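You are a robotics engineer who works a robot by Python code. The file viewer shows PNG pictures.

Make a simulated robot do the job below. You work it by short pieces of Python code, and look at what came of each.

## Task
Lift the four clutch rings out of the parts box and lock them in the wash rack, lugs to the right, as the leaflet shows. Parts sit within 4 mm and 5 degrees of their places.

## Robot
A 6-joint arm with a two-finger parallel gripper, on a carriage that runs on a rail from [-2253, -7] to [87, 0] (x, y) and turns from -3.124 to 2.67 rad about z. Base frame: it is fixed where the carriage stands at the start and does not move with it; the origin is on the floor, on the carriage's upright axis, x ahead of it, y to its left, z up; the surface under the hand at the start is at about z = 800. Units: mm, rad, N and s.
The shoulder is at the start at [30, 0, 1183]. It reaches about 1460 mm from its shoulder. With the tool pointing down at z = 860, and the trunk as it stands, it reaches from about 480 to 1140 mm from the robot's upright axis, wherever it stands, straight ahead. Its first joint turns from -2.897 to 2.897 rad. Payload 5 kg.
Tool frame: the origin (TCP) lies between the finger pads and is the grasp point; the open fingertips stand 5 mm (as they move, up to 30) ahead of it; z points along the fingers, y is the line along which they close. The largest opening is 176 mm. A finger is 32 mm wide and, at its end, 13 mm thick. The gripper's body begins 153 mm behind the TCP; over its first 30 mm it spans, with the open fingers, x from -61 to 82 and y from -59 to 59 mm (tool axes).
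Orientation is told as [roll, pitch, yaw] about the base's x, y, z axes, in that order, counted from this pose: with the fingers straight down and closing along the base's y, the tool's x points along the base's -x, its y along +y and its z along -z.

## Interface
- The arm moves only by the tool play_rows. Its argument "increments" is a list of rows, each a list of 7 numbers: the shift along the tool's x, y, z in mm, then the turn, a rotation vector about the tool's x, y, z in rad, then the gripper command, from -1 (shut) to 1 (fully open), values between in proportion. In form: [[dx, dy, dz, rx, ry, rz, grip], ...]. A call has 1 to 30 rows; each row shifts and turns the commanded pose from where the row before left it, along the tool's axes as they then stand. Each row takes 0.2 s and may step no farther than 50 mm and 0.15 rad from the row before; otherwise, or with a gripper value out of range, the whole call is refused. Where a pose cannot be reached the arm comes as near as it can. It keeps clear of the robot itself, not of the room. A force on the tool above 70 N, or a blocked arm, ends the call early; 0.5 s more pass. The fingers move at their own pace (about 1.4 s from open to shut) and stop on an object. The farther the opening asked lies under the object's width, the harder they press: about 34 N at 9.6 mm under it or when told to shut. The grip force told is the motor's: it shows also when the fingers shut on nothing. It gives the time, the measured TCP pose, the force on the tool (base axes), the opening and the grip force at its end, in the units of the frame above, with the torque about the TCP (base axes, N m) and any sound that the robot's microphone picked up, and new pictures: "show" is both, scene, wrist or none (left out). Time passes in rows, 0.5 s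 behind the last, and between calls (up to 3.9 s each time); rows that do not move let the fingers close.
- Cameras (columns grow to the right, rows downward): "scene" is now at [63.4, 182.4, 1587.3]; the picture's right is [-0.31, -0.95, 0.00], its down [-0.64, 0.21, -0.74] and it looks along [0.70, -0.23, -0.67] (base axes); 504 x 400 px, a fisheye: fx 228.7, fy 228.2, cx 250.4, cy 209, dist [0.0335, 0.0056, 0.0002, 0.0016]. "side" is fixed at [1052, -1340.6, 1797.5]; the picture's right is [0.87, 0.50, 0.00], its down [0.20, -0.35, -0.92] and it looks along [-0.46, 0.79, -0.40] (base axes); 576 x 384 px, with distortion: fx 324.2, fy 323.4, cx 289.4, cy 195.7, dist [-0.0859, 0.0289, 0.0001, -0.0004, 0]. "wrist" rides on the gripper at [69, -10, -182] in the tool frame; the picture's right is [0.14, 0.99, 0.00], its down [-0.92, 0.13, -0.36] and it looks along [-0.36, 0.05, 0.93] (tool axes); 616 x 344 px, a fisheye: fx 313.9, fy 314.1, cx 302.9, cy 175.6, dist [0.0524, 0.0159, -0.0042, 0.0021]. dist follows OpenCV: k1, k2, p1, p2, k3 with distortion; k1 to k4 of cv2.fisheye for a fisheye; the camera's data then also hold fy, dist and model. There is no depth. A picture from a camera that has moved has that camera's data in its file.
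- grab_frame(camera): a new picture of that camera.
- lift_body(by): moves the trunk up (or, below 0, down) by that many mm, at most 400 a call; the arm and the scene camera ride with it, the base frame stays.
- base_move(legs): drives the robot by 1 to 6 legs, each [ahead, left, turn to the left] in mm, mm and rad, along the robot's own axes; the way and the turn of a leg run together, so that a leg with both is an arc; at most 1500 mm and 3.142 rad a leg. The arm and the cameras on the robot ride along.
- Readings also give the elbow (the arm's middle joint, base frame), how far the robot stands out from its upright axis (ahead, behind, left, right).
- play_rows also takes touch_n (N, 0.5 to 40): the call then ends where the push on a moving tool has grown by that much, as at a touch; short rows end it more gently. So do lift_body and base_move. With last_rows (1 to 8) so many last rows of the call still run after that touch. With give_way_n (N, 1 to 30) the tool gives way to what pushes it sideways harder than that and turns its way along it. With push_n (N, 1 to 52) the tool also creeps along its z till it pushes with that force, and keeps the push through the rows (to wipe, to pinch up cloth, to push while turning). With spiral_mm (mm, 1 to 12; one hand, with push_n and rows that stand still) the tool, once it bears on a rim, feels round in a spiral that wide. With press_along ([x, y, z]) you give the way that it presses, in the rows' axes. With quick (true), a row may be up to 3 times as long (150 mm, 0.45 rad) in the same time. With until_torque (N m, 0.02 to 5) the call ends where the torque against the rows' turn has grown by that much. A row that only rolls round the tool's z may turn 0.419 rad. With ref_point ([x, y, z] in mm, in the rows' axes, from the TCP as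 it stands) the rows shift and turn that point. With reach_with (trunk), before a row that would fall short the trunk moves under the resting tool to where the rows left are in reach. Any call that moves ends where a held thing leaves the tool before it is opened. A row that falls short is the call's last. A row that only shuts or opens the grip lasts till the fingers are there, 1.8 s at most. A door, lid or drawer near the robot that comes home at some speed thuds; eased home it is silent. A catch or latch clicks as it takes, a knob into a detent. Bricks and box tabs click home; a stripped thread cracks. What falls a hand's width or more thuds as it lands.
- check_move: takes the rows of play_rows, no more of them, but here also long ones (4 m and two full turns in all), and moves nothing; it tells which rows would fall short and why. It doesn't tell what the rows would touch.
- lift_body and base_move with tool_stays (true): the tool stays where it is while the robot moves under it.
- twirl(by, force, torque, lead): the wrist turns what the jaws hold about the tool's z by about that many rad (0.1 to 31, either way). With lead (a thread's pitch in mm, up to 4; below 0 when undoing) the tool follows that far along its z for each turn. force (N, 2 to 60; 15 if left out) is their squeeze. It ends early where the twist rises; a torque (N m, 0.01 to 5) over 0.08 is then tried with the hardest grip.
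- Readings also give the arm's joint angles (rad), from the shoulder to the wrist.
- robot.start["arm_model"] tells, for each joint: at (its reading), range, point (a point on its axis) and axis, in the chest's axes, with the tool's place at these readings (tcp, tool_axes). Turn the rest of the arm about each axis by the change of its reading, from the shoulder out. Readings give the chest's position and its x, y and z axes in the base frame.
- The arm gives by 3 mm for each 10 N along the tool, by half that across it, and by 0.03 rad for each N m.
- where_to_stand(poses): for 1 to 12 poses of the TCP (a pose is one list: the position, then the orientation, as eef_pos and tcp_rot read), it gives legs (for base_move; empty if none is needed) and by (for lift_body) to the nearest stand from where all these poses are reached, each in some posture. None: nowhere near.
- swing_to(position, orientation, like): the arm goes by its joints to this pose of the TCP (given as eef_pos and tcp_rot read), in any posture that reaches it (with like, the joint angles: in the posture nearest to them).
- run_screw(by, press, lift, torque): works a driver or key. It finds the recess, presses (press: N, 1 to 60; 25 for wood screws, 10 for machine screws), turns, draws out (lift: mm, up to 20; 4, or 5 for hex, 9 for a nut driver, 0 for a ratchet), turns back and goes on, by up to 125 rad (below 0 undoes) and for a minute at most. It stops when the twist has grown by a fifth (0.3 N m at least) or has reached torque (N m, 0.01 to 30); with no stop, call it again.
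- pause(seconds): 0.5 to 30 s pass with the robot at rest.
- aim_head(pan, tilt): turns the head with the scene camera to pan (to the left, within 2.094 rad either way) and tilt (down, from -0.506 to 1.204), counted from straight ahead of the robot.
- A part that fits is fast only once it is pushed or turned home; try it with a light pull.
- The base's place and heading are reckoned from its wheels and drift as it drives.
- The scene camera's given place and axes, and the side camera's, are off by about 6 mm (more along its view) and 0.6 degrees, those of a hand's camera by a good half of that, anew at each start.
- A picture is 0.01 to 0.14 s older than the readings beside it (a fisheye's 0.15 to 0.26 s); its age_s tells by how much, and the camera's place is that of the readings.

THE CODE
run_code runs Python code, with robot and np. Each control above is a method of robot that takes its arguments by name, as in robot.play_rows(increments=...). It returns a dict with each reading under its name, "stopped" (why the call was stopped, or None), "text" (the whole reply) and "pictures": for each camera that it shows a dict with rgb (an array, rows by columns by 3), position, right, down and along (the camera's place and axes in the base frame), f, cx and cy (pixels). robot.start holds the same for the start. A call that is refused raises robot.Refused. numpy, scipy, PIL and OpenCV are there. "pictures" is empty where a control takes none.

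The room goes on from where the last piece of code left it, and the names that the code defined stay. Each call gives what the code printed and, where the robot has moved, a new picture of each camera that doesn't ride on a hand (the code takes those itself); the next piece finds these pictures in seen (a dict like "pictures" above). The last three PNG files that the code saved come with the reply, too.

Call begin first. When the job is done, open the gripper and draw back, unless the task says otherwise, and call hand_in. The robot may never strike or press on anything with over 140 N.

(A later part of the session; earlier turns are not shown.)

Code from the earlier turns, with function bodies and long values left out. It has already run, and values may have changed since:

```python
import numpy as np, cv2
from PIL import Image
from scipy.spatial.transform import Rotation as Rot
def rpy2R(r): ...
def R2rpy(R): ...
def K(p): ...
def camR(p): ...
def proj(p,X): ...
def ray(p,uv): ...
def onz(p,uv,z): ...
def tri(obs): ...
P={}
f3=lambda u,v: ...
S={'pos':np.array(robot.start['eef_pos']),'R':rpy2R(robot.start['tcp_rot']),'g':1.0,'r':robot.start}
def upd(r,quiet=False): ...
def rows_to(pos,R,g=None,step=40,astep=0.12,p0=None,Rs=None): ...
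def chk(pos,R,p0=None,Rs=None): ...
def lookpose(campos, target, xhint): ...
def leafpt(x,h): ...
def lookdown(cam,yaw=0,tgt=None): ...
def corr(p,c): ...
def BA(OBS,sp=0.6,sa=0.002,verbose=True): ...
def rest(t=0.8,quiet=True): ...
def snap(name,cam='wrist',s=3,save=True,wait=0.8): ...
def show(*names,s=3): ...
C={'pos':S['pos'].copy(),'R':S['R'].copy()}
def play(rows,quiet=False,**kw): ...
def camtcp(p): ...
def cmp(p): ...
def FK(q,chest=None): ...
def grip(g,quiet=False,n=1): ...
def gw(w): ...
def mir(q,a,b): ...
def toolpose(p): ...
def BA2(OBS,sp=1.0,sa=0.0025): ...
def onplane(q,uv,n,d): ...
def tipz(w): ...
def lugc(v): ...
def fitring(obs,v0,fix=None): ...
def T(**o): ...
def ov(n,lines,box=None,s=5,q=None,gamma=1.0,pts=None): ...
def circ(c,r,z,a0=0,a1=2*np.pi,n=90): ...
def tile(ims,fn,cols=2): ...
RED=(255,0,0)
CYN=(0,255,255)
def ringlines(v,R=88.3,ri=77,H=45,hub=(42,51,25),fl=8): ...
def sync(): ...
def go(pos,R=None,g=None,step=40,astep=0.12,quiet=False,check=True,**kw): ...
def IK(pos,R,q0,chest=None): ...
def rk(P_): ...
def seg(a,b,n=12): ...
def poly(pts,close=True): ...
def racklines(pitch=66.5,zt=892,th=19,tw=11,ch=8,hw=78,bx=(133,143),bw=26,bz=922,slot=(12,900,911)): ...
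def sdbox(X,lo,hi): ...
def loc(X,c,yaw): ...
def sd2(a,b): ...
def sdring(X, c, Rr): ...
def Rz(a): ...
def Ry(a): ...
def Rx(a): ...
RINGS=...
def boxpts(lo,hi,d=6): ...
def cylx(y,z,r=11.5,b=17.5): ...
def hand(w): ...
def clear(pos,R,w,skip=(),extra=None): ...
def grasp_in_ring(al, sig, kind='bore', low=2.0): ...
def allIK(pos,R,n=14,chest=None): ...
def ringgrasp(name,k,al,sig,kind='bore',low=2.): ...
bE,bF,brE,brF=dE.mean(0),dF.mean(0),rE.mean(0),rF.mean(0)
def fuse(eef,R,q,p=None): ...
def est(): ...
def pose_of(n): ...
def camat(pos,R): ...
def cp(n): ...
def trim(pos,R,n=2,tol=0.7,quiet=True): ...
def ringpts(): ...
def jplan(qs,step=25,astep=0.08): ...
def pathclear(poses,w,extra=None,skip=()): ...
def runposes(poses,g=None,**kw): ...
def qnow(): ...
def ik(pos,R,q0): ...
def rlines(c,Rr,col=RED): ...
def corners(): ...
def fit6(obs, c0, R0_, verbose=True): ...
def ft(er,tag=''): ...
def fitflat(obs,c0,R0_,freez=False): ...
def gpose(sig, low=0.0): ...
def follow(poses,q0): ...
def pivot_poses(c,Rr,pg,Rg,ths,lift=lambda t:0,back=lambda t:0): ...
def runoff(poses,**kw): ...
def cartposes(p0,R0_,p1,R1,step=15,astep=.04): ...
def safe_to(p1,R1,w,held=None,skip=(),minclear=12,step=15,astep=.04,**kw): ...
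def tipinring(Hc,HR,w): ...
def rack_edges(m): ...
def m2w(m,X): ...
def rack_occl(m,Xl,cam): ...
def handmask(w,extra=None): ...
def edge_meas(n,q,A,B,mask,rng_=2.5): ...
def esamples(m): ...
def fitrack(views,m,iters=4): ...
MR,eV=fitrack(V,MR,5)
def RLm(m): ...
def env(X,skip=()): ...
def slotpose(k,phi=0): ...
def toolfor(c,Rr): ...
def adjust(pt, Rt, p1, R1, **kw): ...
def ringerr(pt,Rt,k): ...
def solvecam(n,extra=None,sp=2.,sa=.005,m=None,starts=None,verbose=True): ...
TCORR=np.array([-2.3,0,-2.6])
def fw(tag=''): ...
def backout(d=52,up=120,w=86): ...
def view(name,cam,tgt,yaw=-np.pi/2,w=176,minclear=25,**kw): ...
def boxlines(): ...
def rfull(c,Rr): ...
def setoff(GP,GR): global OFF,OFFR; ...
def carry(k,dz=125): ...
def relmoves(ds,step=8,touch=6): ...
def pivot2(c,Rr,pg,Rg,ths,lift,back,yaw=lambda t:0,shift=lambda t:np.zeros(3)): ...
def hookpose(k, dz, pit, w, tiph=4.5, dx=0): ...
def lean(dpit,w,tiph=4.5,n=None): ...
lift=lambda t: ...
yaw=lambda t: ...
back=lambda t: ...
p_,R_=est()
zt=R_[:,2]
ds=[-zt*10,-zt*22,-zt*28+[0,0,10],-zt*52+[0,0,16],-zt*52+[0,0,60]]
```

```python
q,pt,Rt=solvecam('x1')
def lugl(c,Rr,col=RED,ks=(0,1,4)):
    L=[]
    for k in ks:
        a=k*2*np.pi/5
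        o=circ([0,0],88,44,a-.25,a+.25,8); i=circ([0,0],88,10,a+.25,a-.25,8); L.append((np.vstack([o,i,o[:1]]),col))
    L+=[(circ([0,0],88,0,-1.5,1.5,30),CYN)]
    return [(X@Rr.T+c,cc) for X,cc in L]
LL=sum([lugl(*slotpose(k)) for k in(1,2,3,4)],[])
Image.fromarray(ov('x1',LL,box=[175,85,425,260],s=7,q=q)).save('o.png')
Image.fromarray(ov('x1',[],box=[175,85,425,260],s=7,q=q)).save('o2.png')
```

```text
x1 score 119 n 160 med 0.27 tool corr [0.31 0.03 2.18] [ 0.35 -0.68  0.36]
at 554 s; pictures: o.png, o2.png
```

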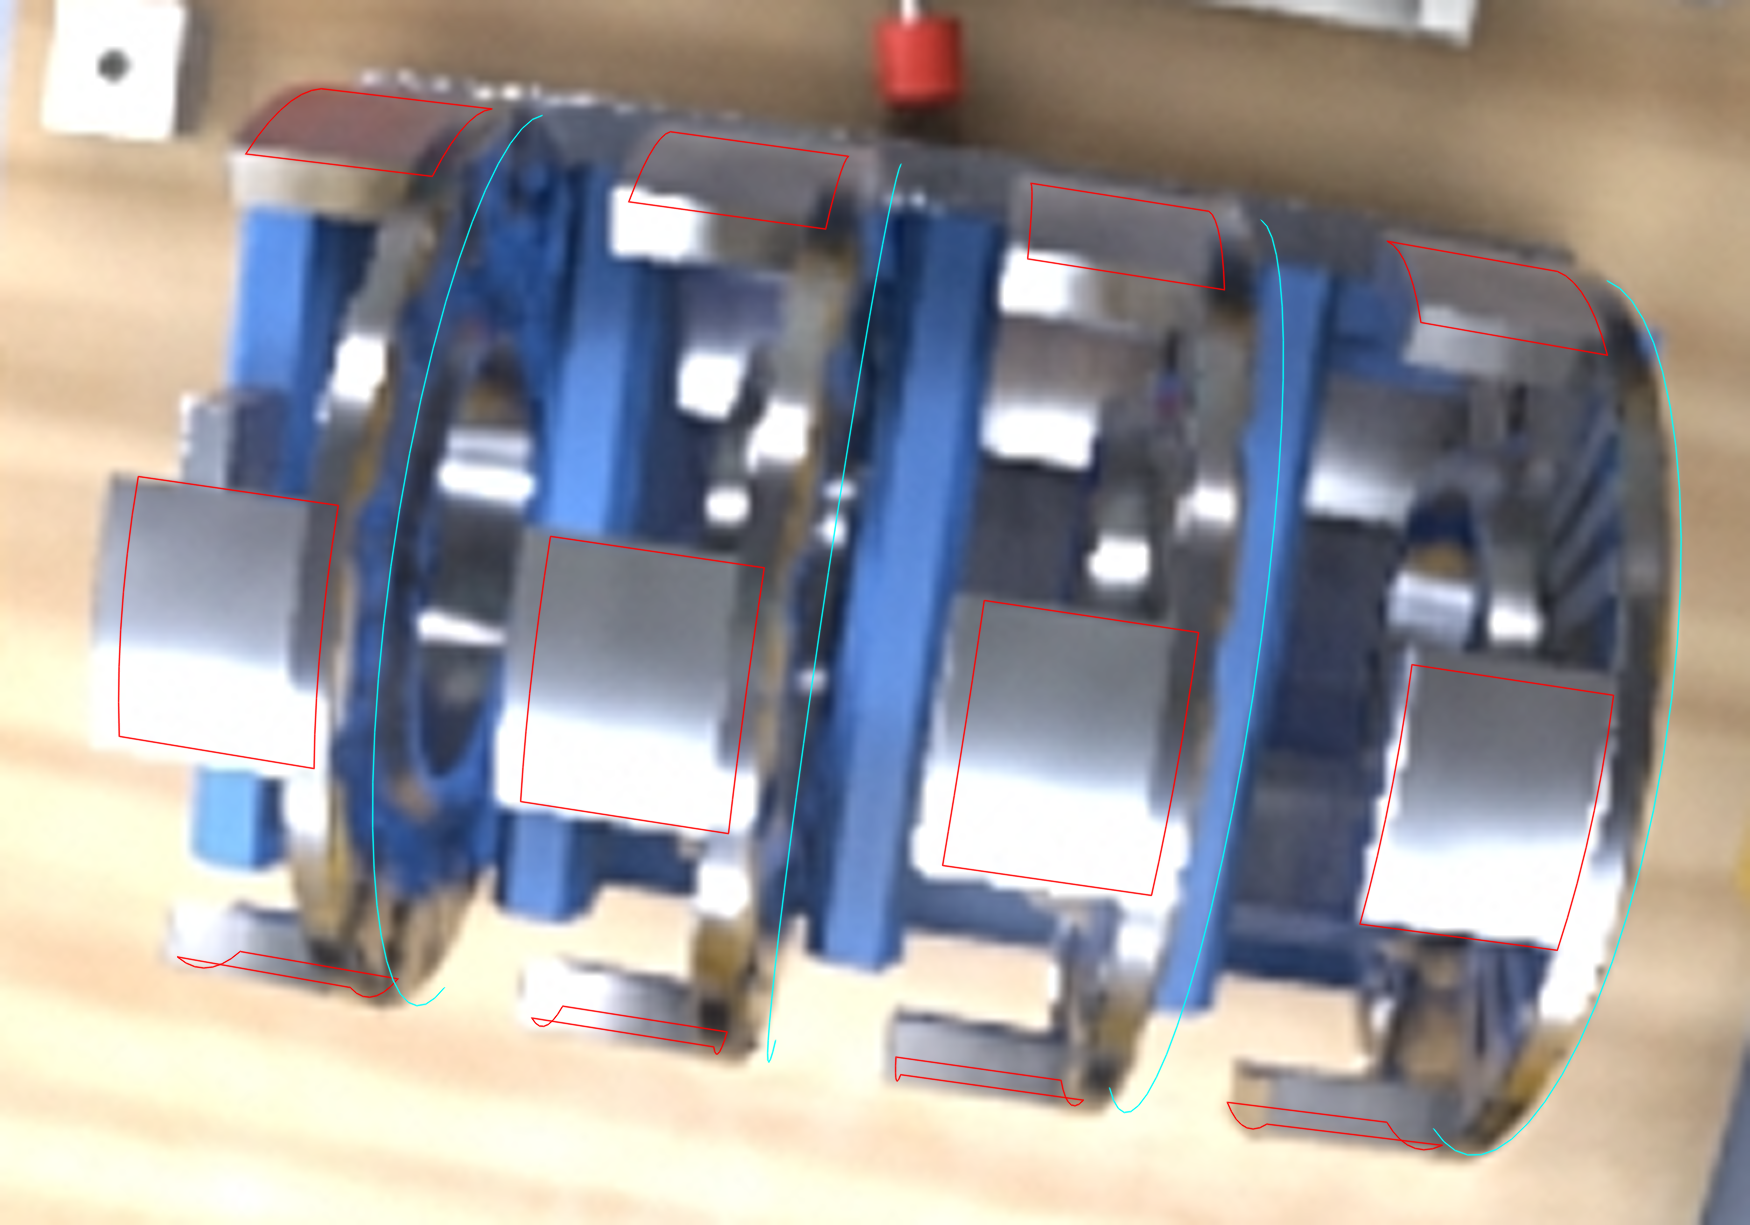

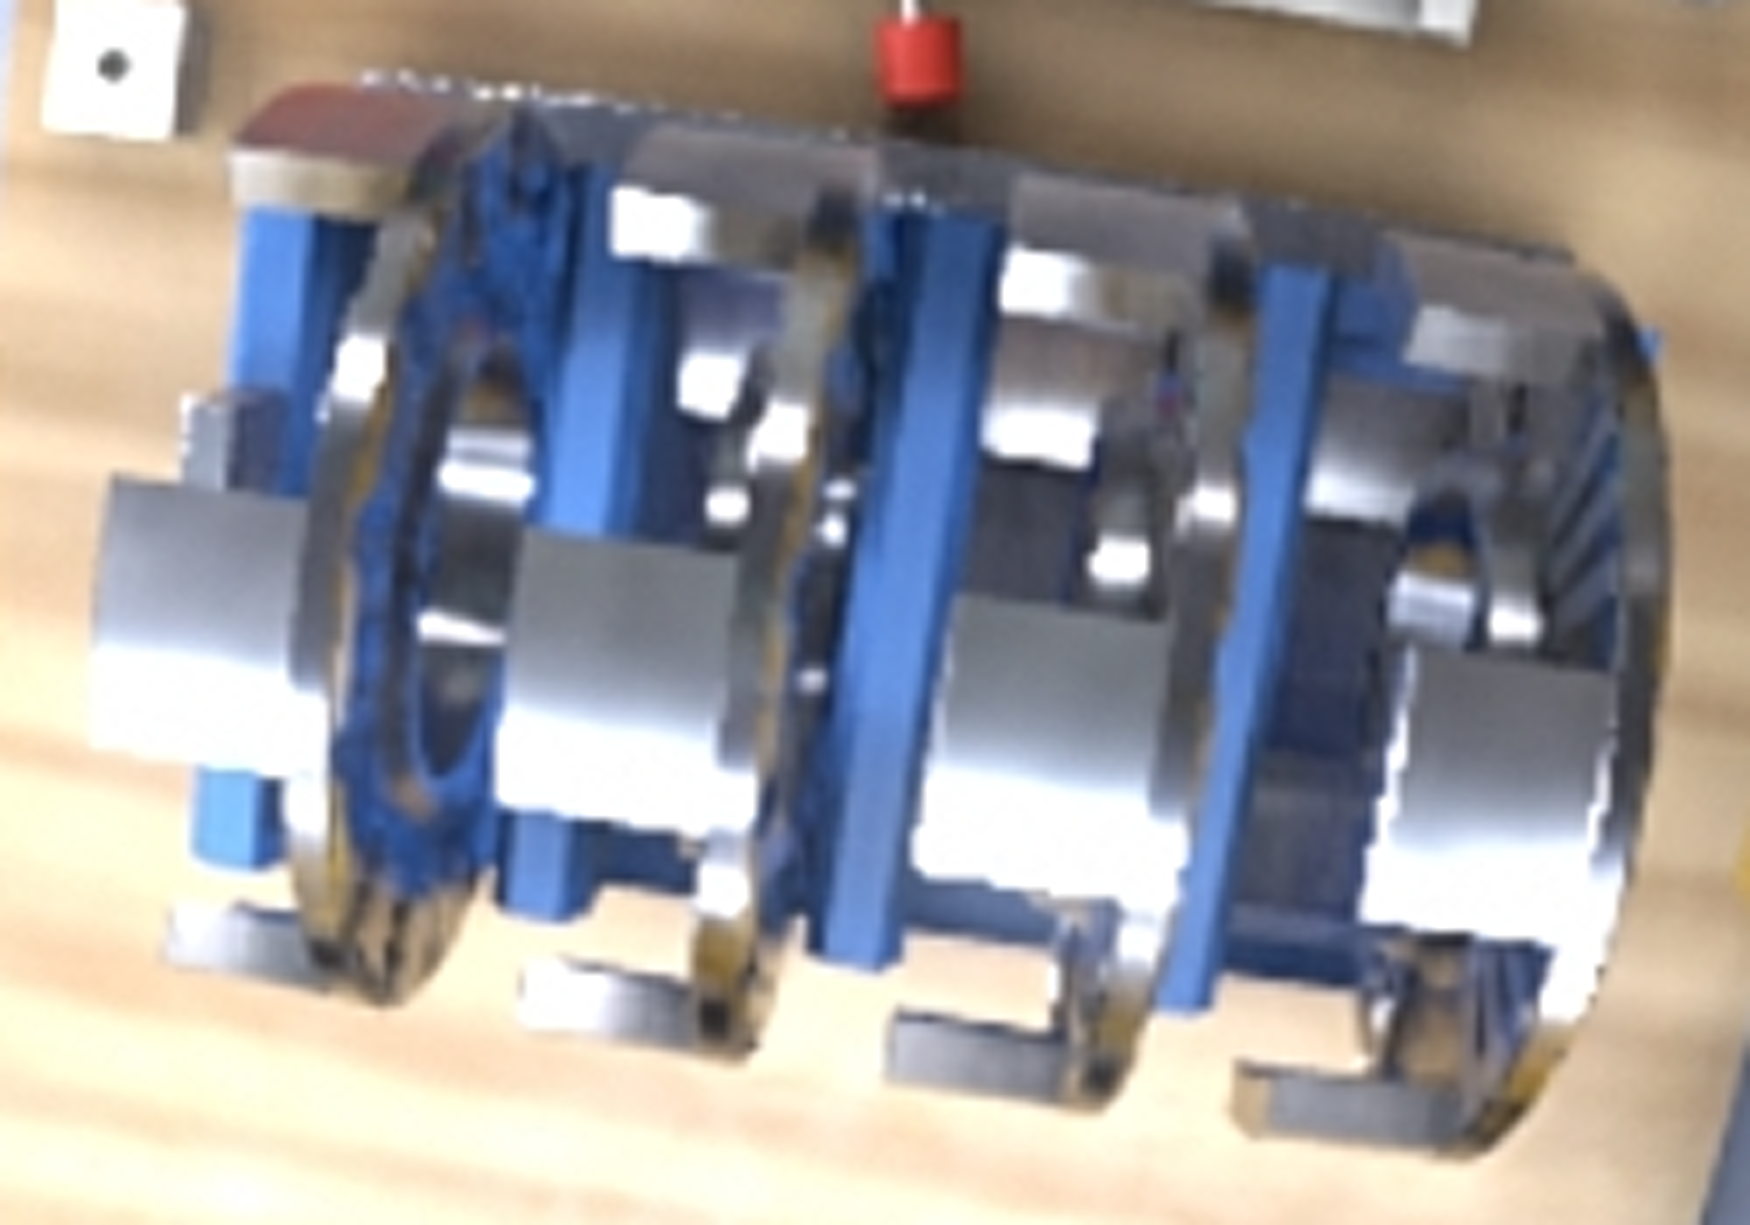

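```python
for n in P:
    try:
        q=cp(n); uv=proj(q,np.array([[225.4,-308.2,819],[400,-307,820],[570,-306,820]])); 
        d=np.array([225.4,-308.2,819])-q['position']
        if d@q['along']>0 and (0<uv[0,0]<616 and 0<uv[0,1]<344): print(n,q['position'].round(),uv.round().tolist())
    except Exception as e: pass
```

```text
s0 [  61.  184. 1591.] [[361.0, 307.0], [338.0, 272.0], [318.0, 242.0]]
d0 [ 1053. -1344.  1800.] [[249.0, 272.0], [279.0, 283.0], [312.0, 295.0]]
rk2 [ 397. -439. 1206.] [[420.0, 64.0], [406.0, 194.0], [383.0, 320.0]]
rk3 [ 306. -400. 1196.] [[385.0, 127.0], [365.0, 267.0], [341.0, 383.0]]
rk4 [ 401. -326. 1188.] [[179.0, 57.0], [322.0, 71.0], [460.0, 96.0]]
rk5 [ 400. -538. 1194.] [[197.0, 62.0], [318.0, 76.0], [436.0, 98.0]]
a1 [ 400. -538. 1192.] [[196.0, 61.0], [318.0, 75.0], [436.0, 98.0]]
a2 [ 397. -329. 1195.] [[180.0, 56.0], [320.0, 72.0], [456.0, 97.0]]
a3 [ 301. -400. 1194.] [[386.0, 128.0], [365.0, 268.0], [341.0, 383.0]]
a4 [ 399. -439. 1206.] [[421.0, 63.0], [407.0, 193.0], [384.0, 319.0]]
a6 [ 401. -400. 1206.] [[423.0, 268.0], [292.0, 252.0], [164.0, 229.0]]
g176 [ 396. -440. 1264.] [[408.0, 76.0], [394.0, 192.0], [375.0, 303.0]]
g150 [ 396. -440. 1264.] [[408.0, 76.0], [394.0, 192.0], [375.0, 303.0]]
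g120 [ 396. -440. 1264.] [[408.0, 76.0], [394.0, 192.0], [375.0, 303.0]]
g80 [ 396. -440. 1264.] [[408.0, 76.0], [394.0, 192.0], [375.0, 303.0]]
g30 [ 396. -440. 1264.] [[408.0, 76.0], [394.0, 192.0], [375.0, 303.0]]
g0 [ 396. -440. 1264.] [[408.0, 76.0], [394.0, 192.0], [375.0, 303.0]]
c1 [ 473. -280. 1170.] [[487.0, 328.0], [350.0, 322.0], [196.0, 298.0]]
v1 [ 477. -437. 1271.] [[148.0, 45.0], [256.0, 54.0], [371.0, 72.0]]
v2 [ 761. -396. 1223.] [[10.0, 71.0], [81.0, 71.0], [177.0, 76.0]]
v4 [ 439. -434. 1272.] [[170.0, 49.0], [282.0, 59.0], [396.0, 78.0]]
v7 [ 395. -438. 1273.] [[196.0, 48.0], [311.0, 61.0], [421.0, 82.0]]
v8 [ 759. -398. 1201.] [[1.0, 66.0], [73.0, 66.0], [172.0, 71.0]]
x1 [ 402. -396. 1328.] [[213.0, 48.0], [318.0, 59.0], [420.0, 77.0]]
at 554 s; pictures: none, as the robot has not moved
```

```python
print(bE,bF,brE,brF)
r=robot.aim_head(pan=-1.7,tilt=0.8); p=r['pictures']['scene']; upd(r,True)
Image.fromarray(p['rgb']).resize((1512,1200),Image.LANCZOS).save('h1.png'); P['h1']=p
```

```text
[0.54 0.7  0.8 ] [0.82 1.16 1.2 ] [-0. -0.  0.] [-0.  0.  0.]
at 556 s; pictures: scene, side, h1.png
```

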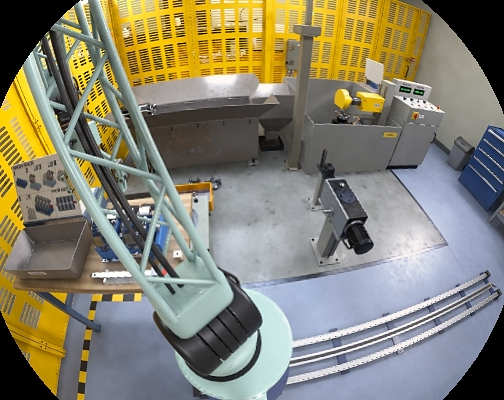

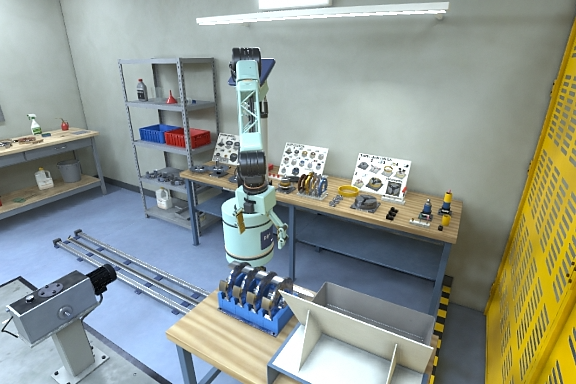

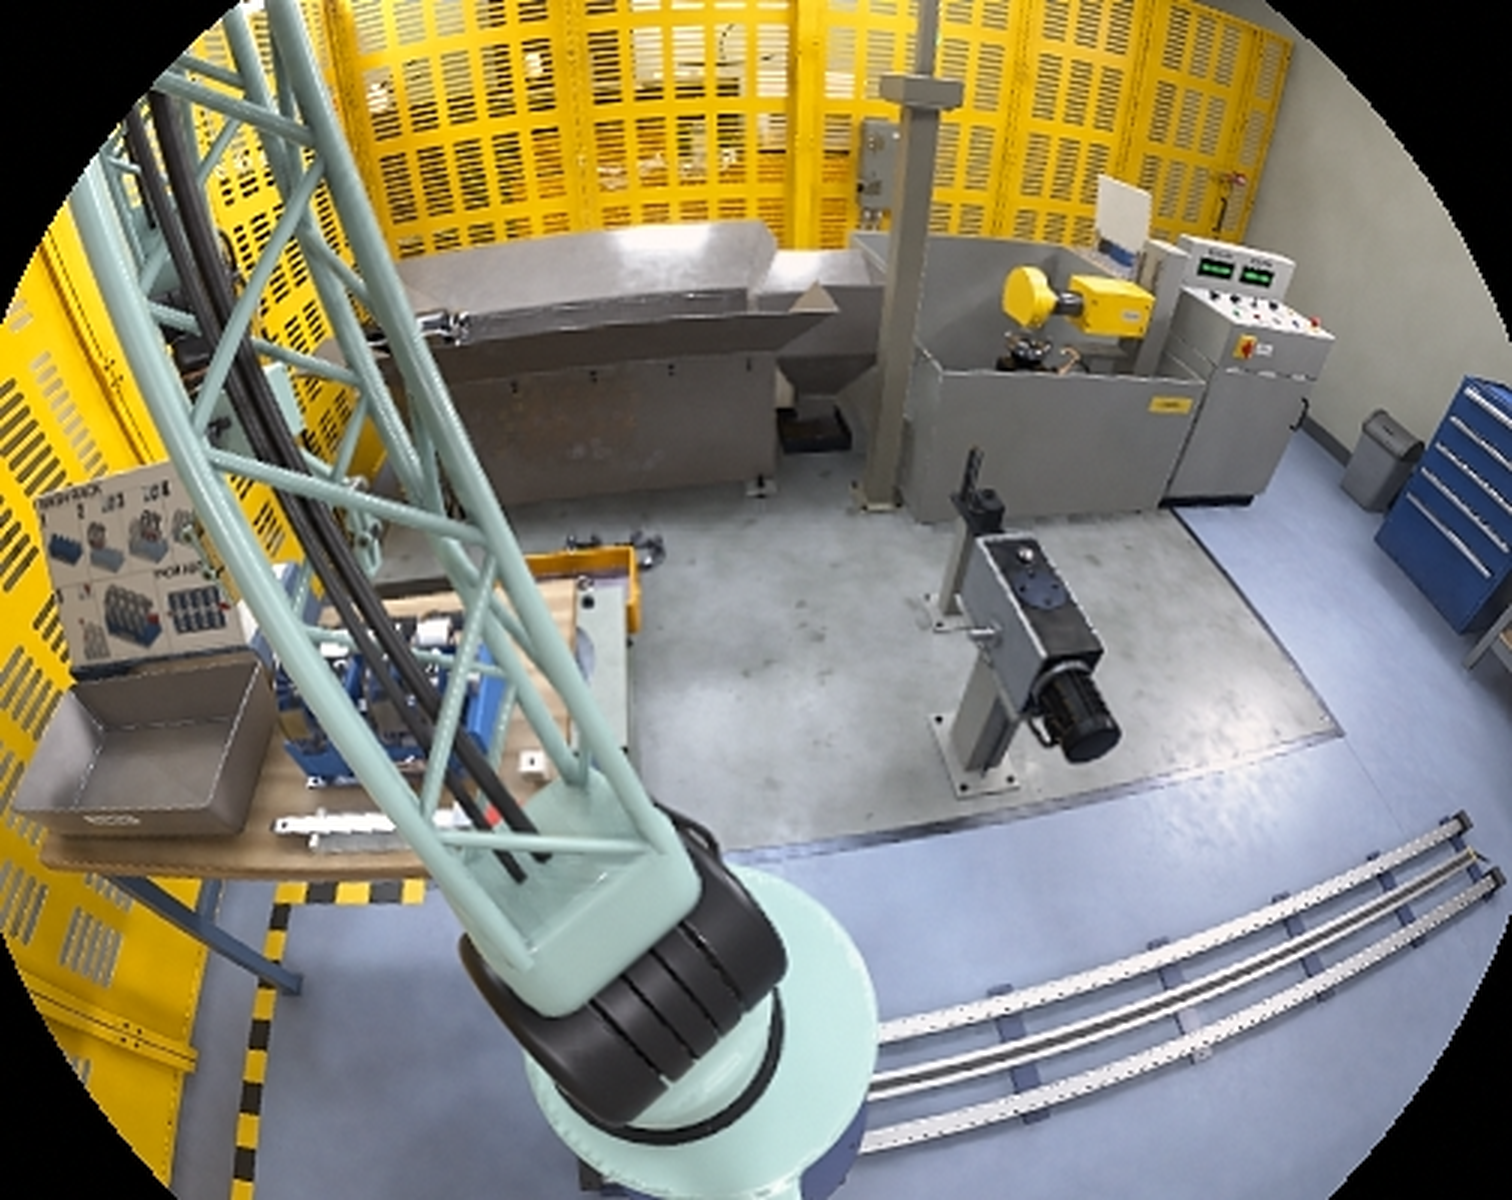

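```python
r=robot.aim_head(pan=-0.6,tilt=0.75); upd(r,True)
_FK0=FK
CH=dict(p=np.array([0,0,1182.6]),h=0.)
def FK(q,chest=None):
    ch=CH if chest is None else chest
    p,R=_FK0(q,np.zeros(3)); Z=Rz(ch['h']); return Z@p+ch['p'],Z@R
CH0=dict(CH)
for n in P: P[n].setdefault('ch',CH0)
def fuse(eef,R,q,p=None):
    f,Rf=FK(q,p.get('ch') if p is not None else None); ps=[eef+bE,f+bF]; Rs=[Rot.from_rotvec(brE).as_matrix()@R,Rot.from_rotvec(brF).as_matrix()@Rf]
    if p is not None: t,Rc=camtcp(p); ps.append(t); Rs.append(Rc)
    return np.mean(ps,0),Rot.from_matrix(np.array(Rs)).mean().as_matrix()
_snap0=snap
def snap(name,cam='wrist',s=3,save=True,wait=0.8):
    p=_snap0(name,cam,s,save,wait); p['ch']=dict(CH); return p
r=robot.base_move(legs=[[-260,0,0]],tool_stays=True); upd(r); rest(1.0); print(S['r']['text'])
```

```text
t 563.1 pos [408.6, -437.0, 1132.5] rot [-0.051, 0.168, -1.569] F [0.2, 0.5, 0.7] T [-0.04, 0.0, -0.01] open 176.0 gf 0.0 stop None
    {'joint angles': [0.648, 0.6, 0.0, 1.583, 0.115, 1.105, 0.86]}
t: 564.1
eef_pos: [408.4, -437.1, 1132.4]
tcp_rot: [-0.051, 0.168, -1.569]
wrist_force: [0.0, 0.0, 0.6]
mean force: [0.04, 0.02, -0.21]
ft_torque: [-0.03, 0.02, 0.02]
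opening: 176.0
gripper_force: 0.1
joint angles: [0.648, 0.6, 0.0, 1.583, 0.115, 1.103, 0.86]
elbow: [97.7, -244.6, 1695.7]
trunk travel left (down, up): [-150.0, 200.0]
robot x, y, heading: [-252.9, 1.9, 0.001]
stands out: [787.0, 2230.0, 353.0, 562.0]
chest position: [-254.8, 0.8, 1182.6]
chest axes: [[1.0, 0.0001, 0.0], [-0.0001, 1.0, 0.0], [0.0, 0.0, 1.0]]
head pan, tilt: [-0.6, 0.749]
at 564 s; pictures: scene, side
```

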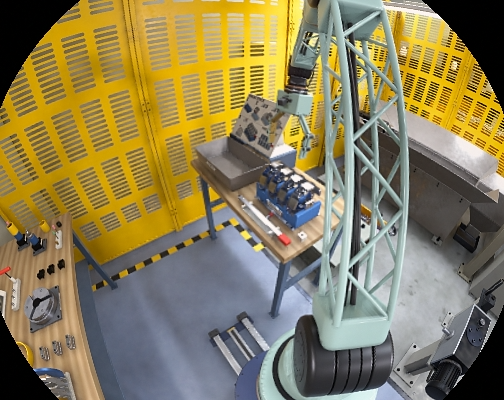

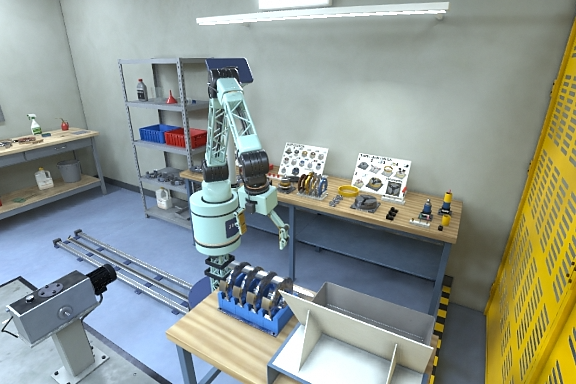

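```python
CH=dict(p=np.array([-254.8,0.8,1182.6]),h=0.0001); sync()
print(FK(qnow())[0],S['pos'])
snap('x2',wait=.5,save=False)
q,pt,Rt=solvecam('x2',sp=6,starts=[[dx,dy,2] for dx in(-9,-6,-3,0,3,6) for dy in(-3,0,3)])
Image.fromarray(ov('x2',RLm(MR),box=[165,75,425,260],s=6,q=q)).save('o.png')
```

```text
[ 407.96 -435.48 1131.89] [ 408.4 -437.1 1132.4]
x2 score 111 n 147 med 0.20 tool corr [1.12 0.05 1.67] [ 1.05  0.09 -0.3 ]
at 565 s; pictures: scene, side, o.png
```

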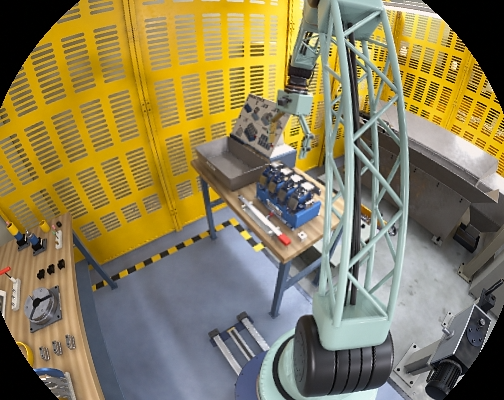

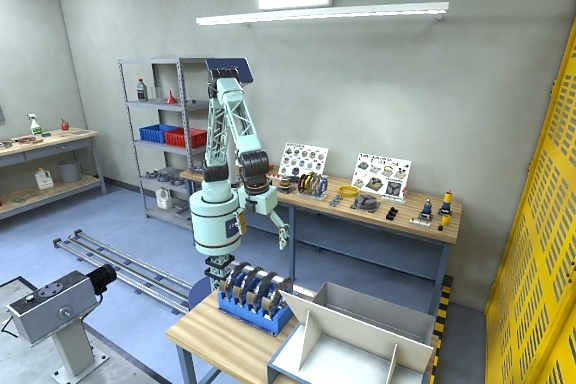

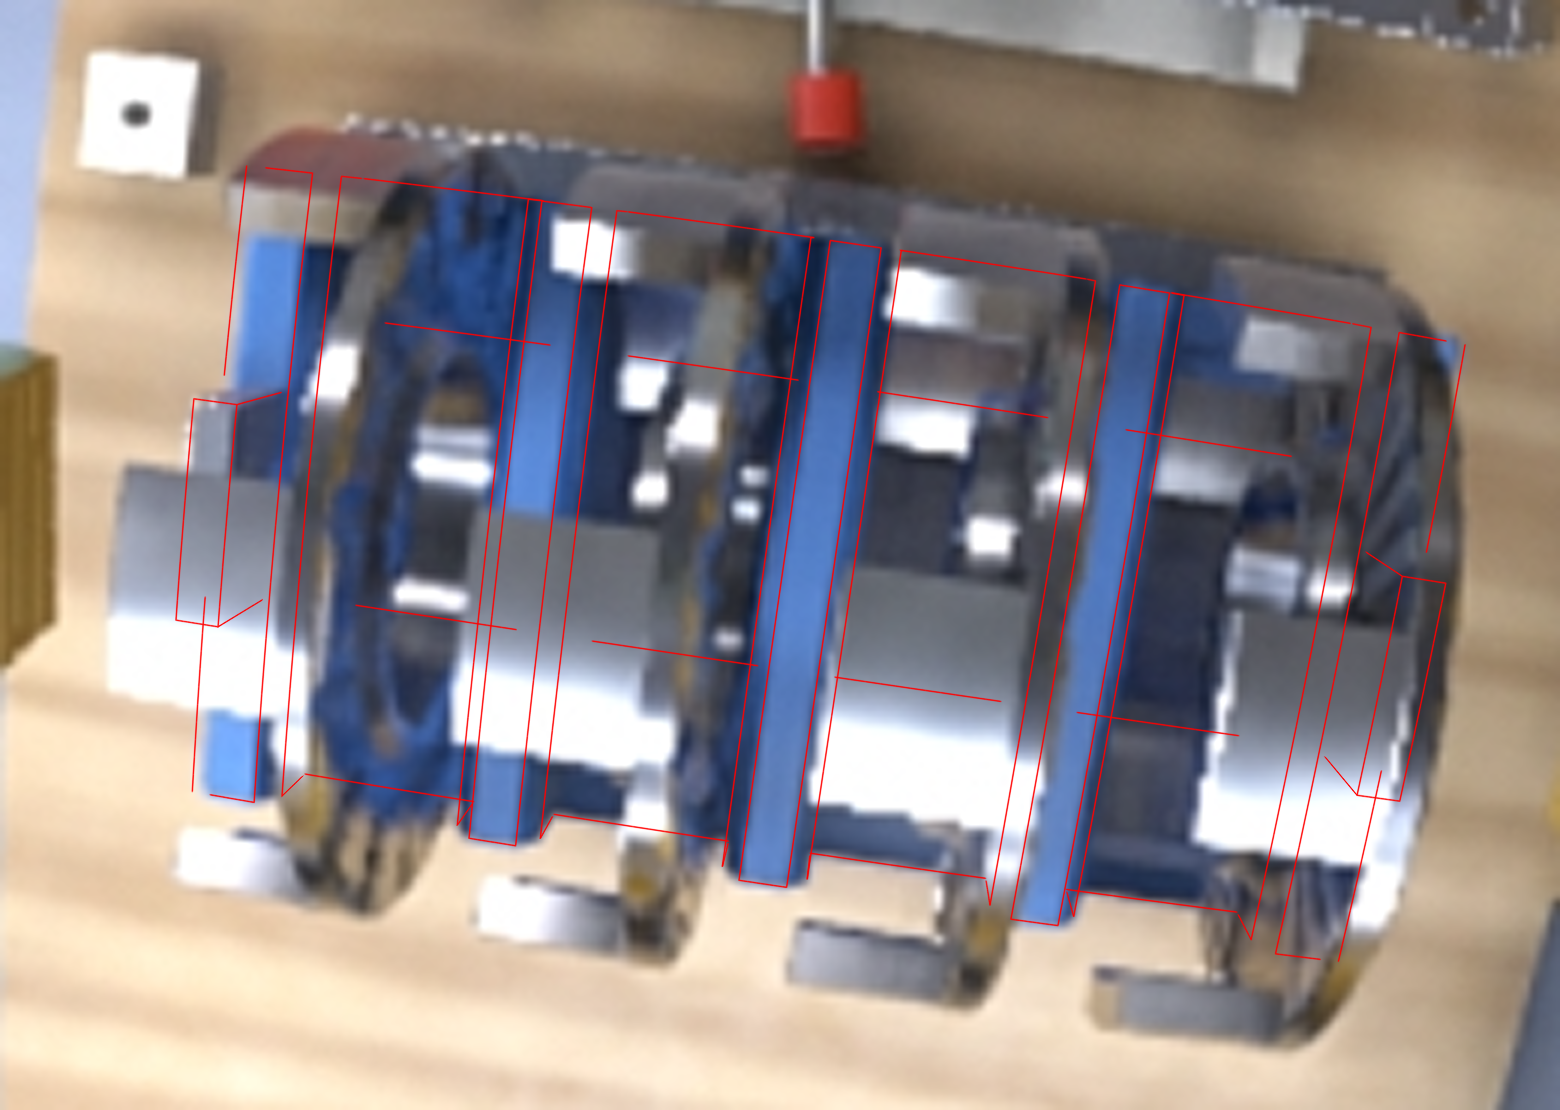

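```python
def tryview(cam,tgt,yaw=-np.pi/2,w=176):
    pos,R=lookdown(cam,yaw,tgt); p0,R0_=est(); pp=follow(cartposes(p0,R0_,pos,R,35,.09),qnow())
    print(cam,'reach',np.linalg.norm(pp[-1][0]-pos)<1e-6,pp[-1][2].round(2),clear(pos,R,w)[:2]); pathclear(pp,w)
tryview([235,-300,1060],[235,-340,820]); 
safe_to(est()[0]+[-120,110,0],est()[1],176,step=35)
view('b1',[235,-300,1060],[235,-340,820])
```

```text
[235, -300, 1060] reach True [0.7  0.73 0.   2.17 0.29 0.43 0.59] [(23.3, 'f:bar'), (23.4, 'b:S4')]
 path n 13 min clear ((17.1, 'f:S3'), 7) tcp lo [ 234.69 -430.5   866.27] hi [ 400.9  -329.01 1120.94]
 path n 8 min clear ((127.8, 'f:S1'), 0) tcp lo [ 288.86 -426.4  1133.15] hi [ 399.08 -325.36 1133.15]
t 567.3 pos [290.3, -328.1, 1131.7] rot [-0.046, 0.163, -1.571] F [-0.7, -0.2, -0.3] T [0.03, 0.03, 0.01] open 176.0 gf 0.1 stop None
    {'joint angles': [0.623, 0.394, 0.0, 1.972, 0.134, 0.913, 0.855], "joints allow a turn about the tool's z of": [2.094, -3.84]}
 path n 11 min clear ((23.3, 'f:bar'), 10) tcp lo [ 234.69 -329.01  866.27] hi [ 287.61 -326.09 1118.3 ]
Traceback (most recent call last):
  File "code85", line 6, in <module>
    view('b1',[235,-300,1060],[235,-340,820])
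    ~~~~^^^^^^^^^^^^^^^^^^^^^^^^^^^^^^^^^^^^^
  File "code47", line 4, in view
    safe_to(pos,R,w,minclear=minclear,step=35,astep=.09); return snap(name,wait=1.2,**kw)
    ~~~~~~~^^^^^^^^^^^^^^^^^^^^^^^^^^^^^^^^^^^^^^^^^^^^^
  File "code38", line 11, in safe_to
    c=pathclear(pp,w,held,skip); assert c>=minclear,c
                                        ^^^^^^^^^^^
AssertionError: 23.3
at 567 s; pictures: scene, side
```

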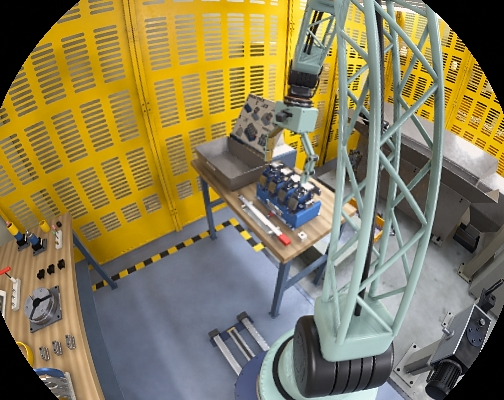

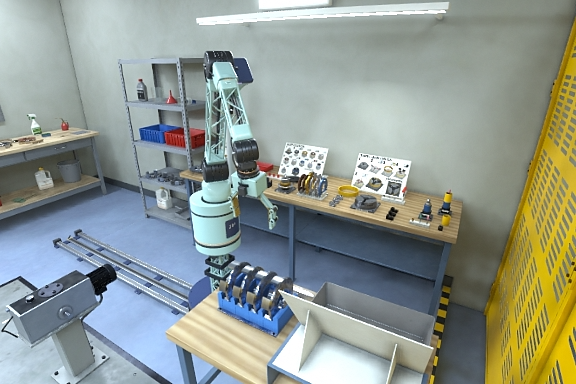

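```python
view('b1',[235,-275,1068],[235,-335,820],minclear=20)
view('b2',[235,-150,1010],[235,-345,820],minclear=20)
```

```text
path n 11 min clear ((34.5, 'f:bar'), 10) tcp lo [ 234.69 -325.47  876.87] hi [ 287.61 -317.92 1118.89]
t 569.9 pos [233.1, -316.6, 876.6] rot [-0.055, 0.136, -1.57] F [-0.2, 0.0, -0.1] T [0.0, -0.07, -0.04] open 176.0 gf 0.1 stop None
    {'joint angles': [0.651, 0.691, 0.0, 2.225, 0.215, 0.36, 0.71], "joints allow a turn about the tool's z of": [2.269, -3.665]}
IK fail 3.399381820724476 [ 0.31  0.71  0.    2.43 -1.73  0.43  3.  ] [ 234.69 -288.03  871.  ]
Traceback (most recent call last):
  File "code86", line 2, in <module>
    view('b2',[235,-150,1010],[235,-345,820],minclear=20)
    ~~~~^^^^^^^^^^^^^^^^^^^^^^^^^^^^^^^^^^^^^^^^^^^^^^^^^
  File "code47", line 4, in view
    safe_to(pos,R,w,minclear=minclear,step=35,astep=.09); return snap(name,wait=1.2,**kw)
    ~~~~~~~^^^^^^^^^^^^^^^^^^^^^^^^^^^^^^^^^^^^^^^^^^^^^
  File "code38", line 10, in safe_to
    assert np.linalg.norm(pp[-1][0]-p1)<1e-6
           ^^^^^^^^^^^^^^^^^^^^^^^^^^^^^^^^^
AssertionError
at 571 s; pictures: scene, side, b1.png
```

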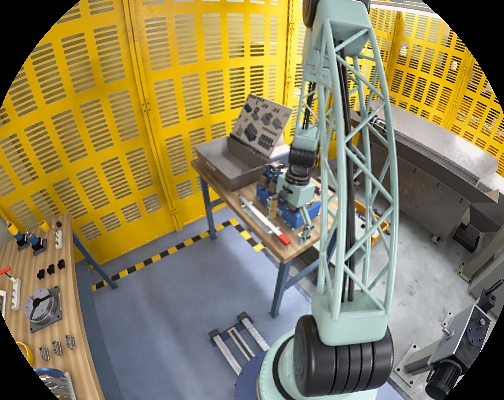

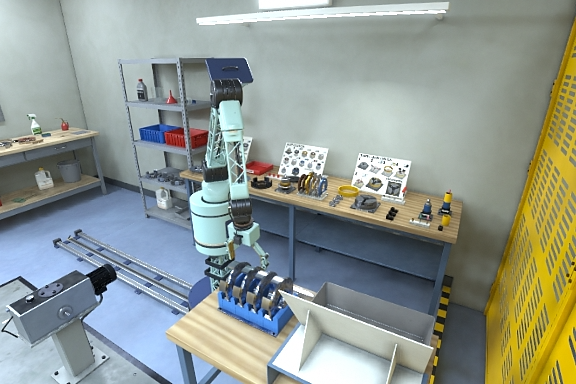

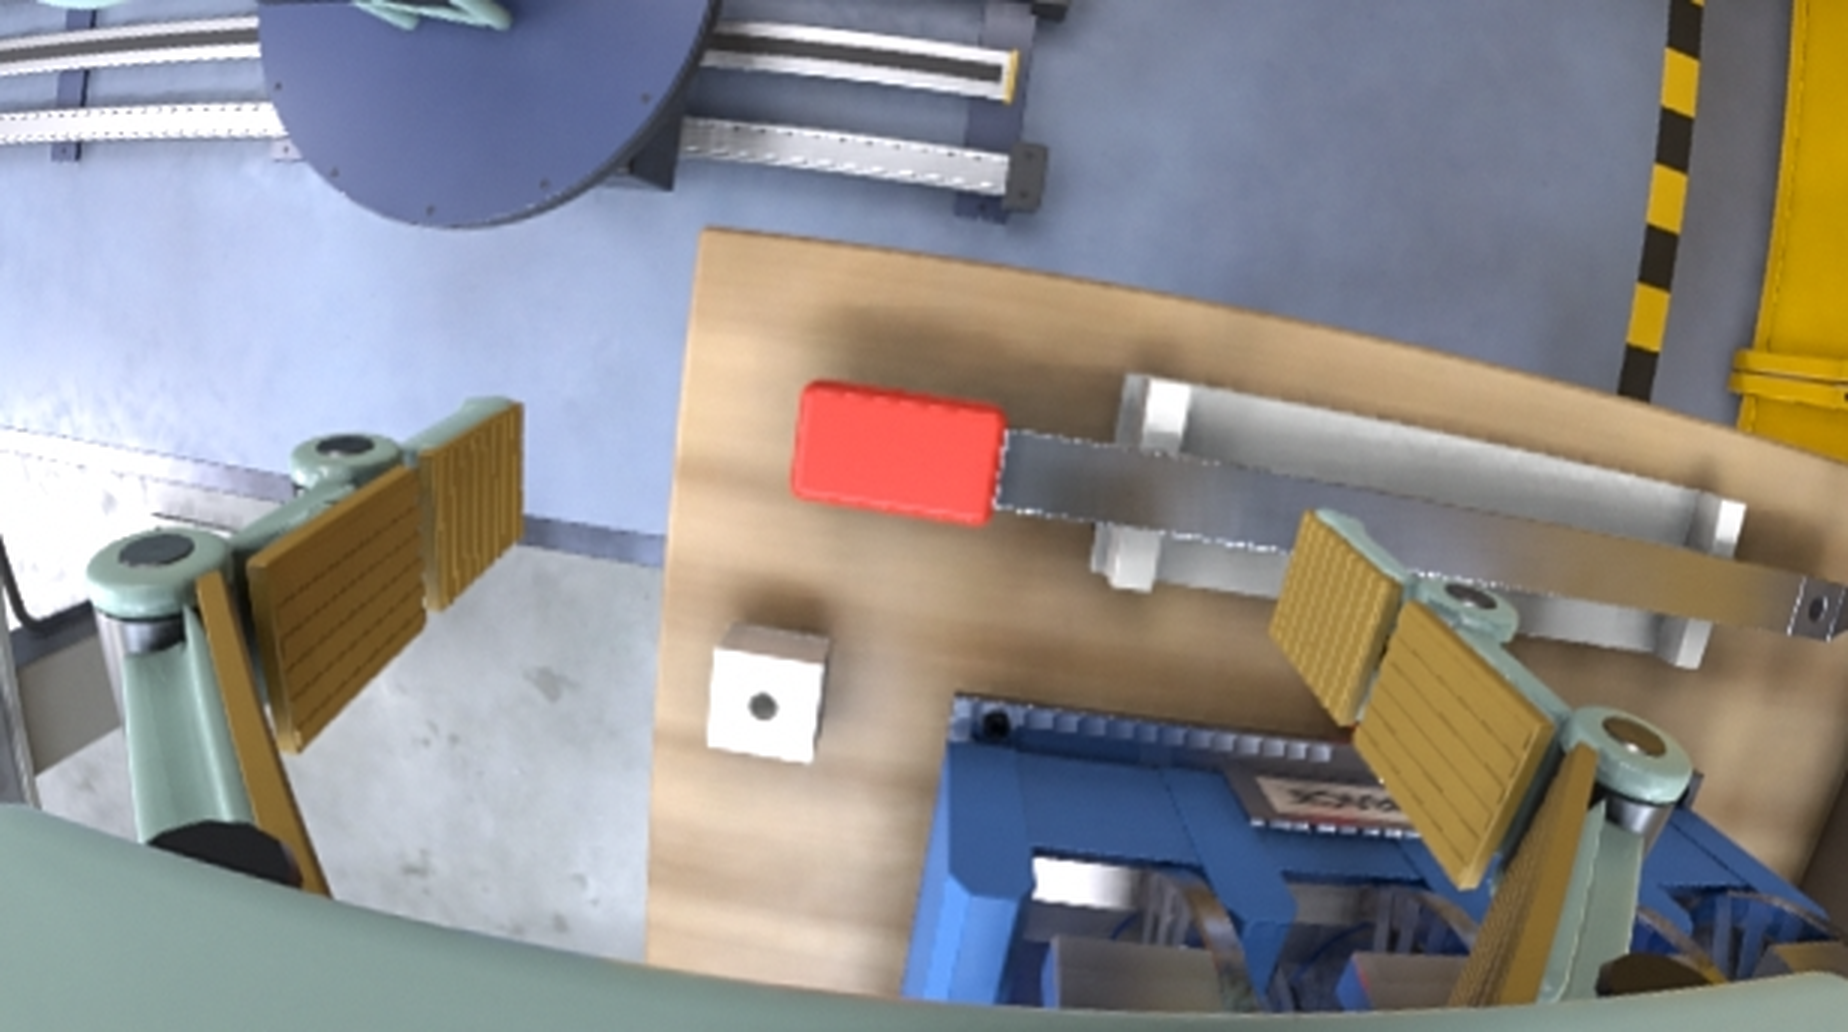

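```python
view('b2',[360,-268,1075],[360,-335,820],minclear=20,save=False)
view('b3',[490,-268,1075],[490,-335,820],minclear=15)
for n in('b1','b2','b3'): q,pt,Rt=solvecam(n); P[n]['qs']=q
Image.fromarray(P['b2']['rgb']).resize((1848,1032),Image.LANCZOS).save('b2.png')
```

```text
path n 7 min clear ((35.7, 'f:bar'), 0) tcp lo [ 245.17 -315.25  878.23] hi [ 359.69 -314.65  884.74]
t 572.9 pos [361.3, -316.0, 882.1] rot [-0.061, 0.113, -1.573] F [-0.2, -0.2, 0.0] T [0.04, 0.03, 0.02] open 176.0 gf 0.0 stop None
    {'joint angles': [0.527, 0.749, 0.0, 1.991, 0.133, 0.513, 0.922], "joints allow a turn about the tool's z of": [2.094, -3.84]}
 path n 7 min clear ((21.5, 'f:box'), 6) tcp lo [ 373.76 -314.7   883.4 ] hi [ 489.69 -314.65  884.74]
t 575.9 pos [487.8, -318.1, 882.2] rot [-0.061, 0.111, -1.573] F [0.5, 0.7, 0.2] T [0.0, -0.03, 0.03] open 176.0 gf 0.0 stop None
    {'joint angles': [0.45, 0.846, 0.0, 1.709, 0.115, 0.693, 1.026], "joints allow a turn about the tool's z of": [1.92, -4.014]}
b1 score 20 n 27 med 0.28 tool corr [ 2.2  -1.23 -2.69] [0.13 1.67 0.26]
b2 score 29 n 58 med 0.38 tool corr [ 0.43 -0.61  0.58] [19.11  3.26  0.08]
b3 score 24 n 40 med 0.39 tool corr [-0.03  0.23 -0.27] [ 4.32 -2.78 -1.07]
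at 577 s; pictures: scene, side, b3.png, b2.png
```

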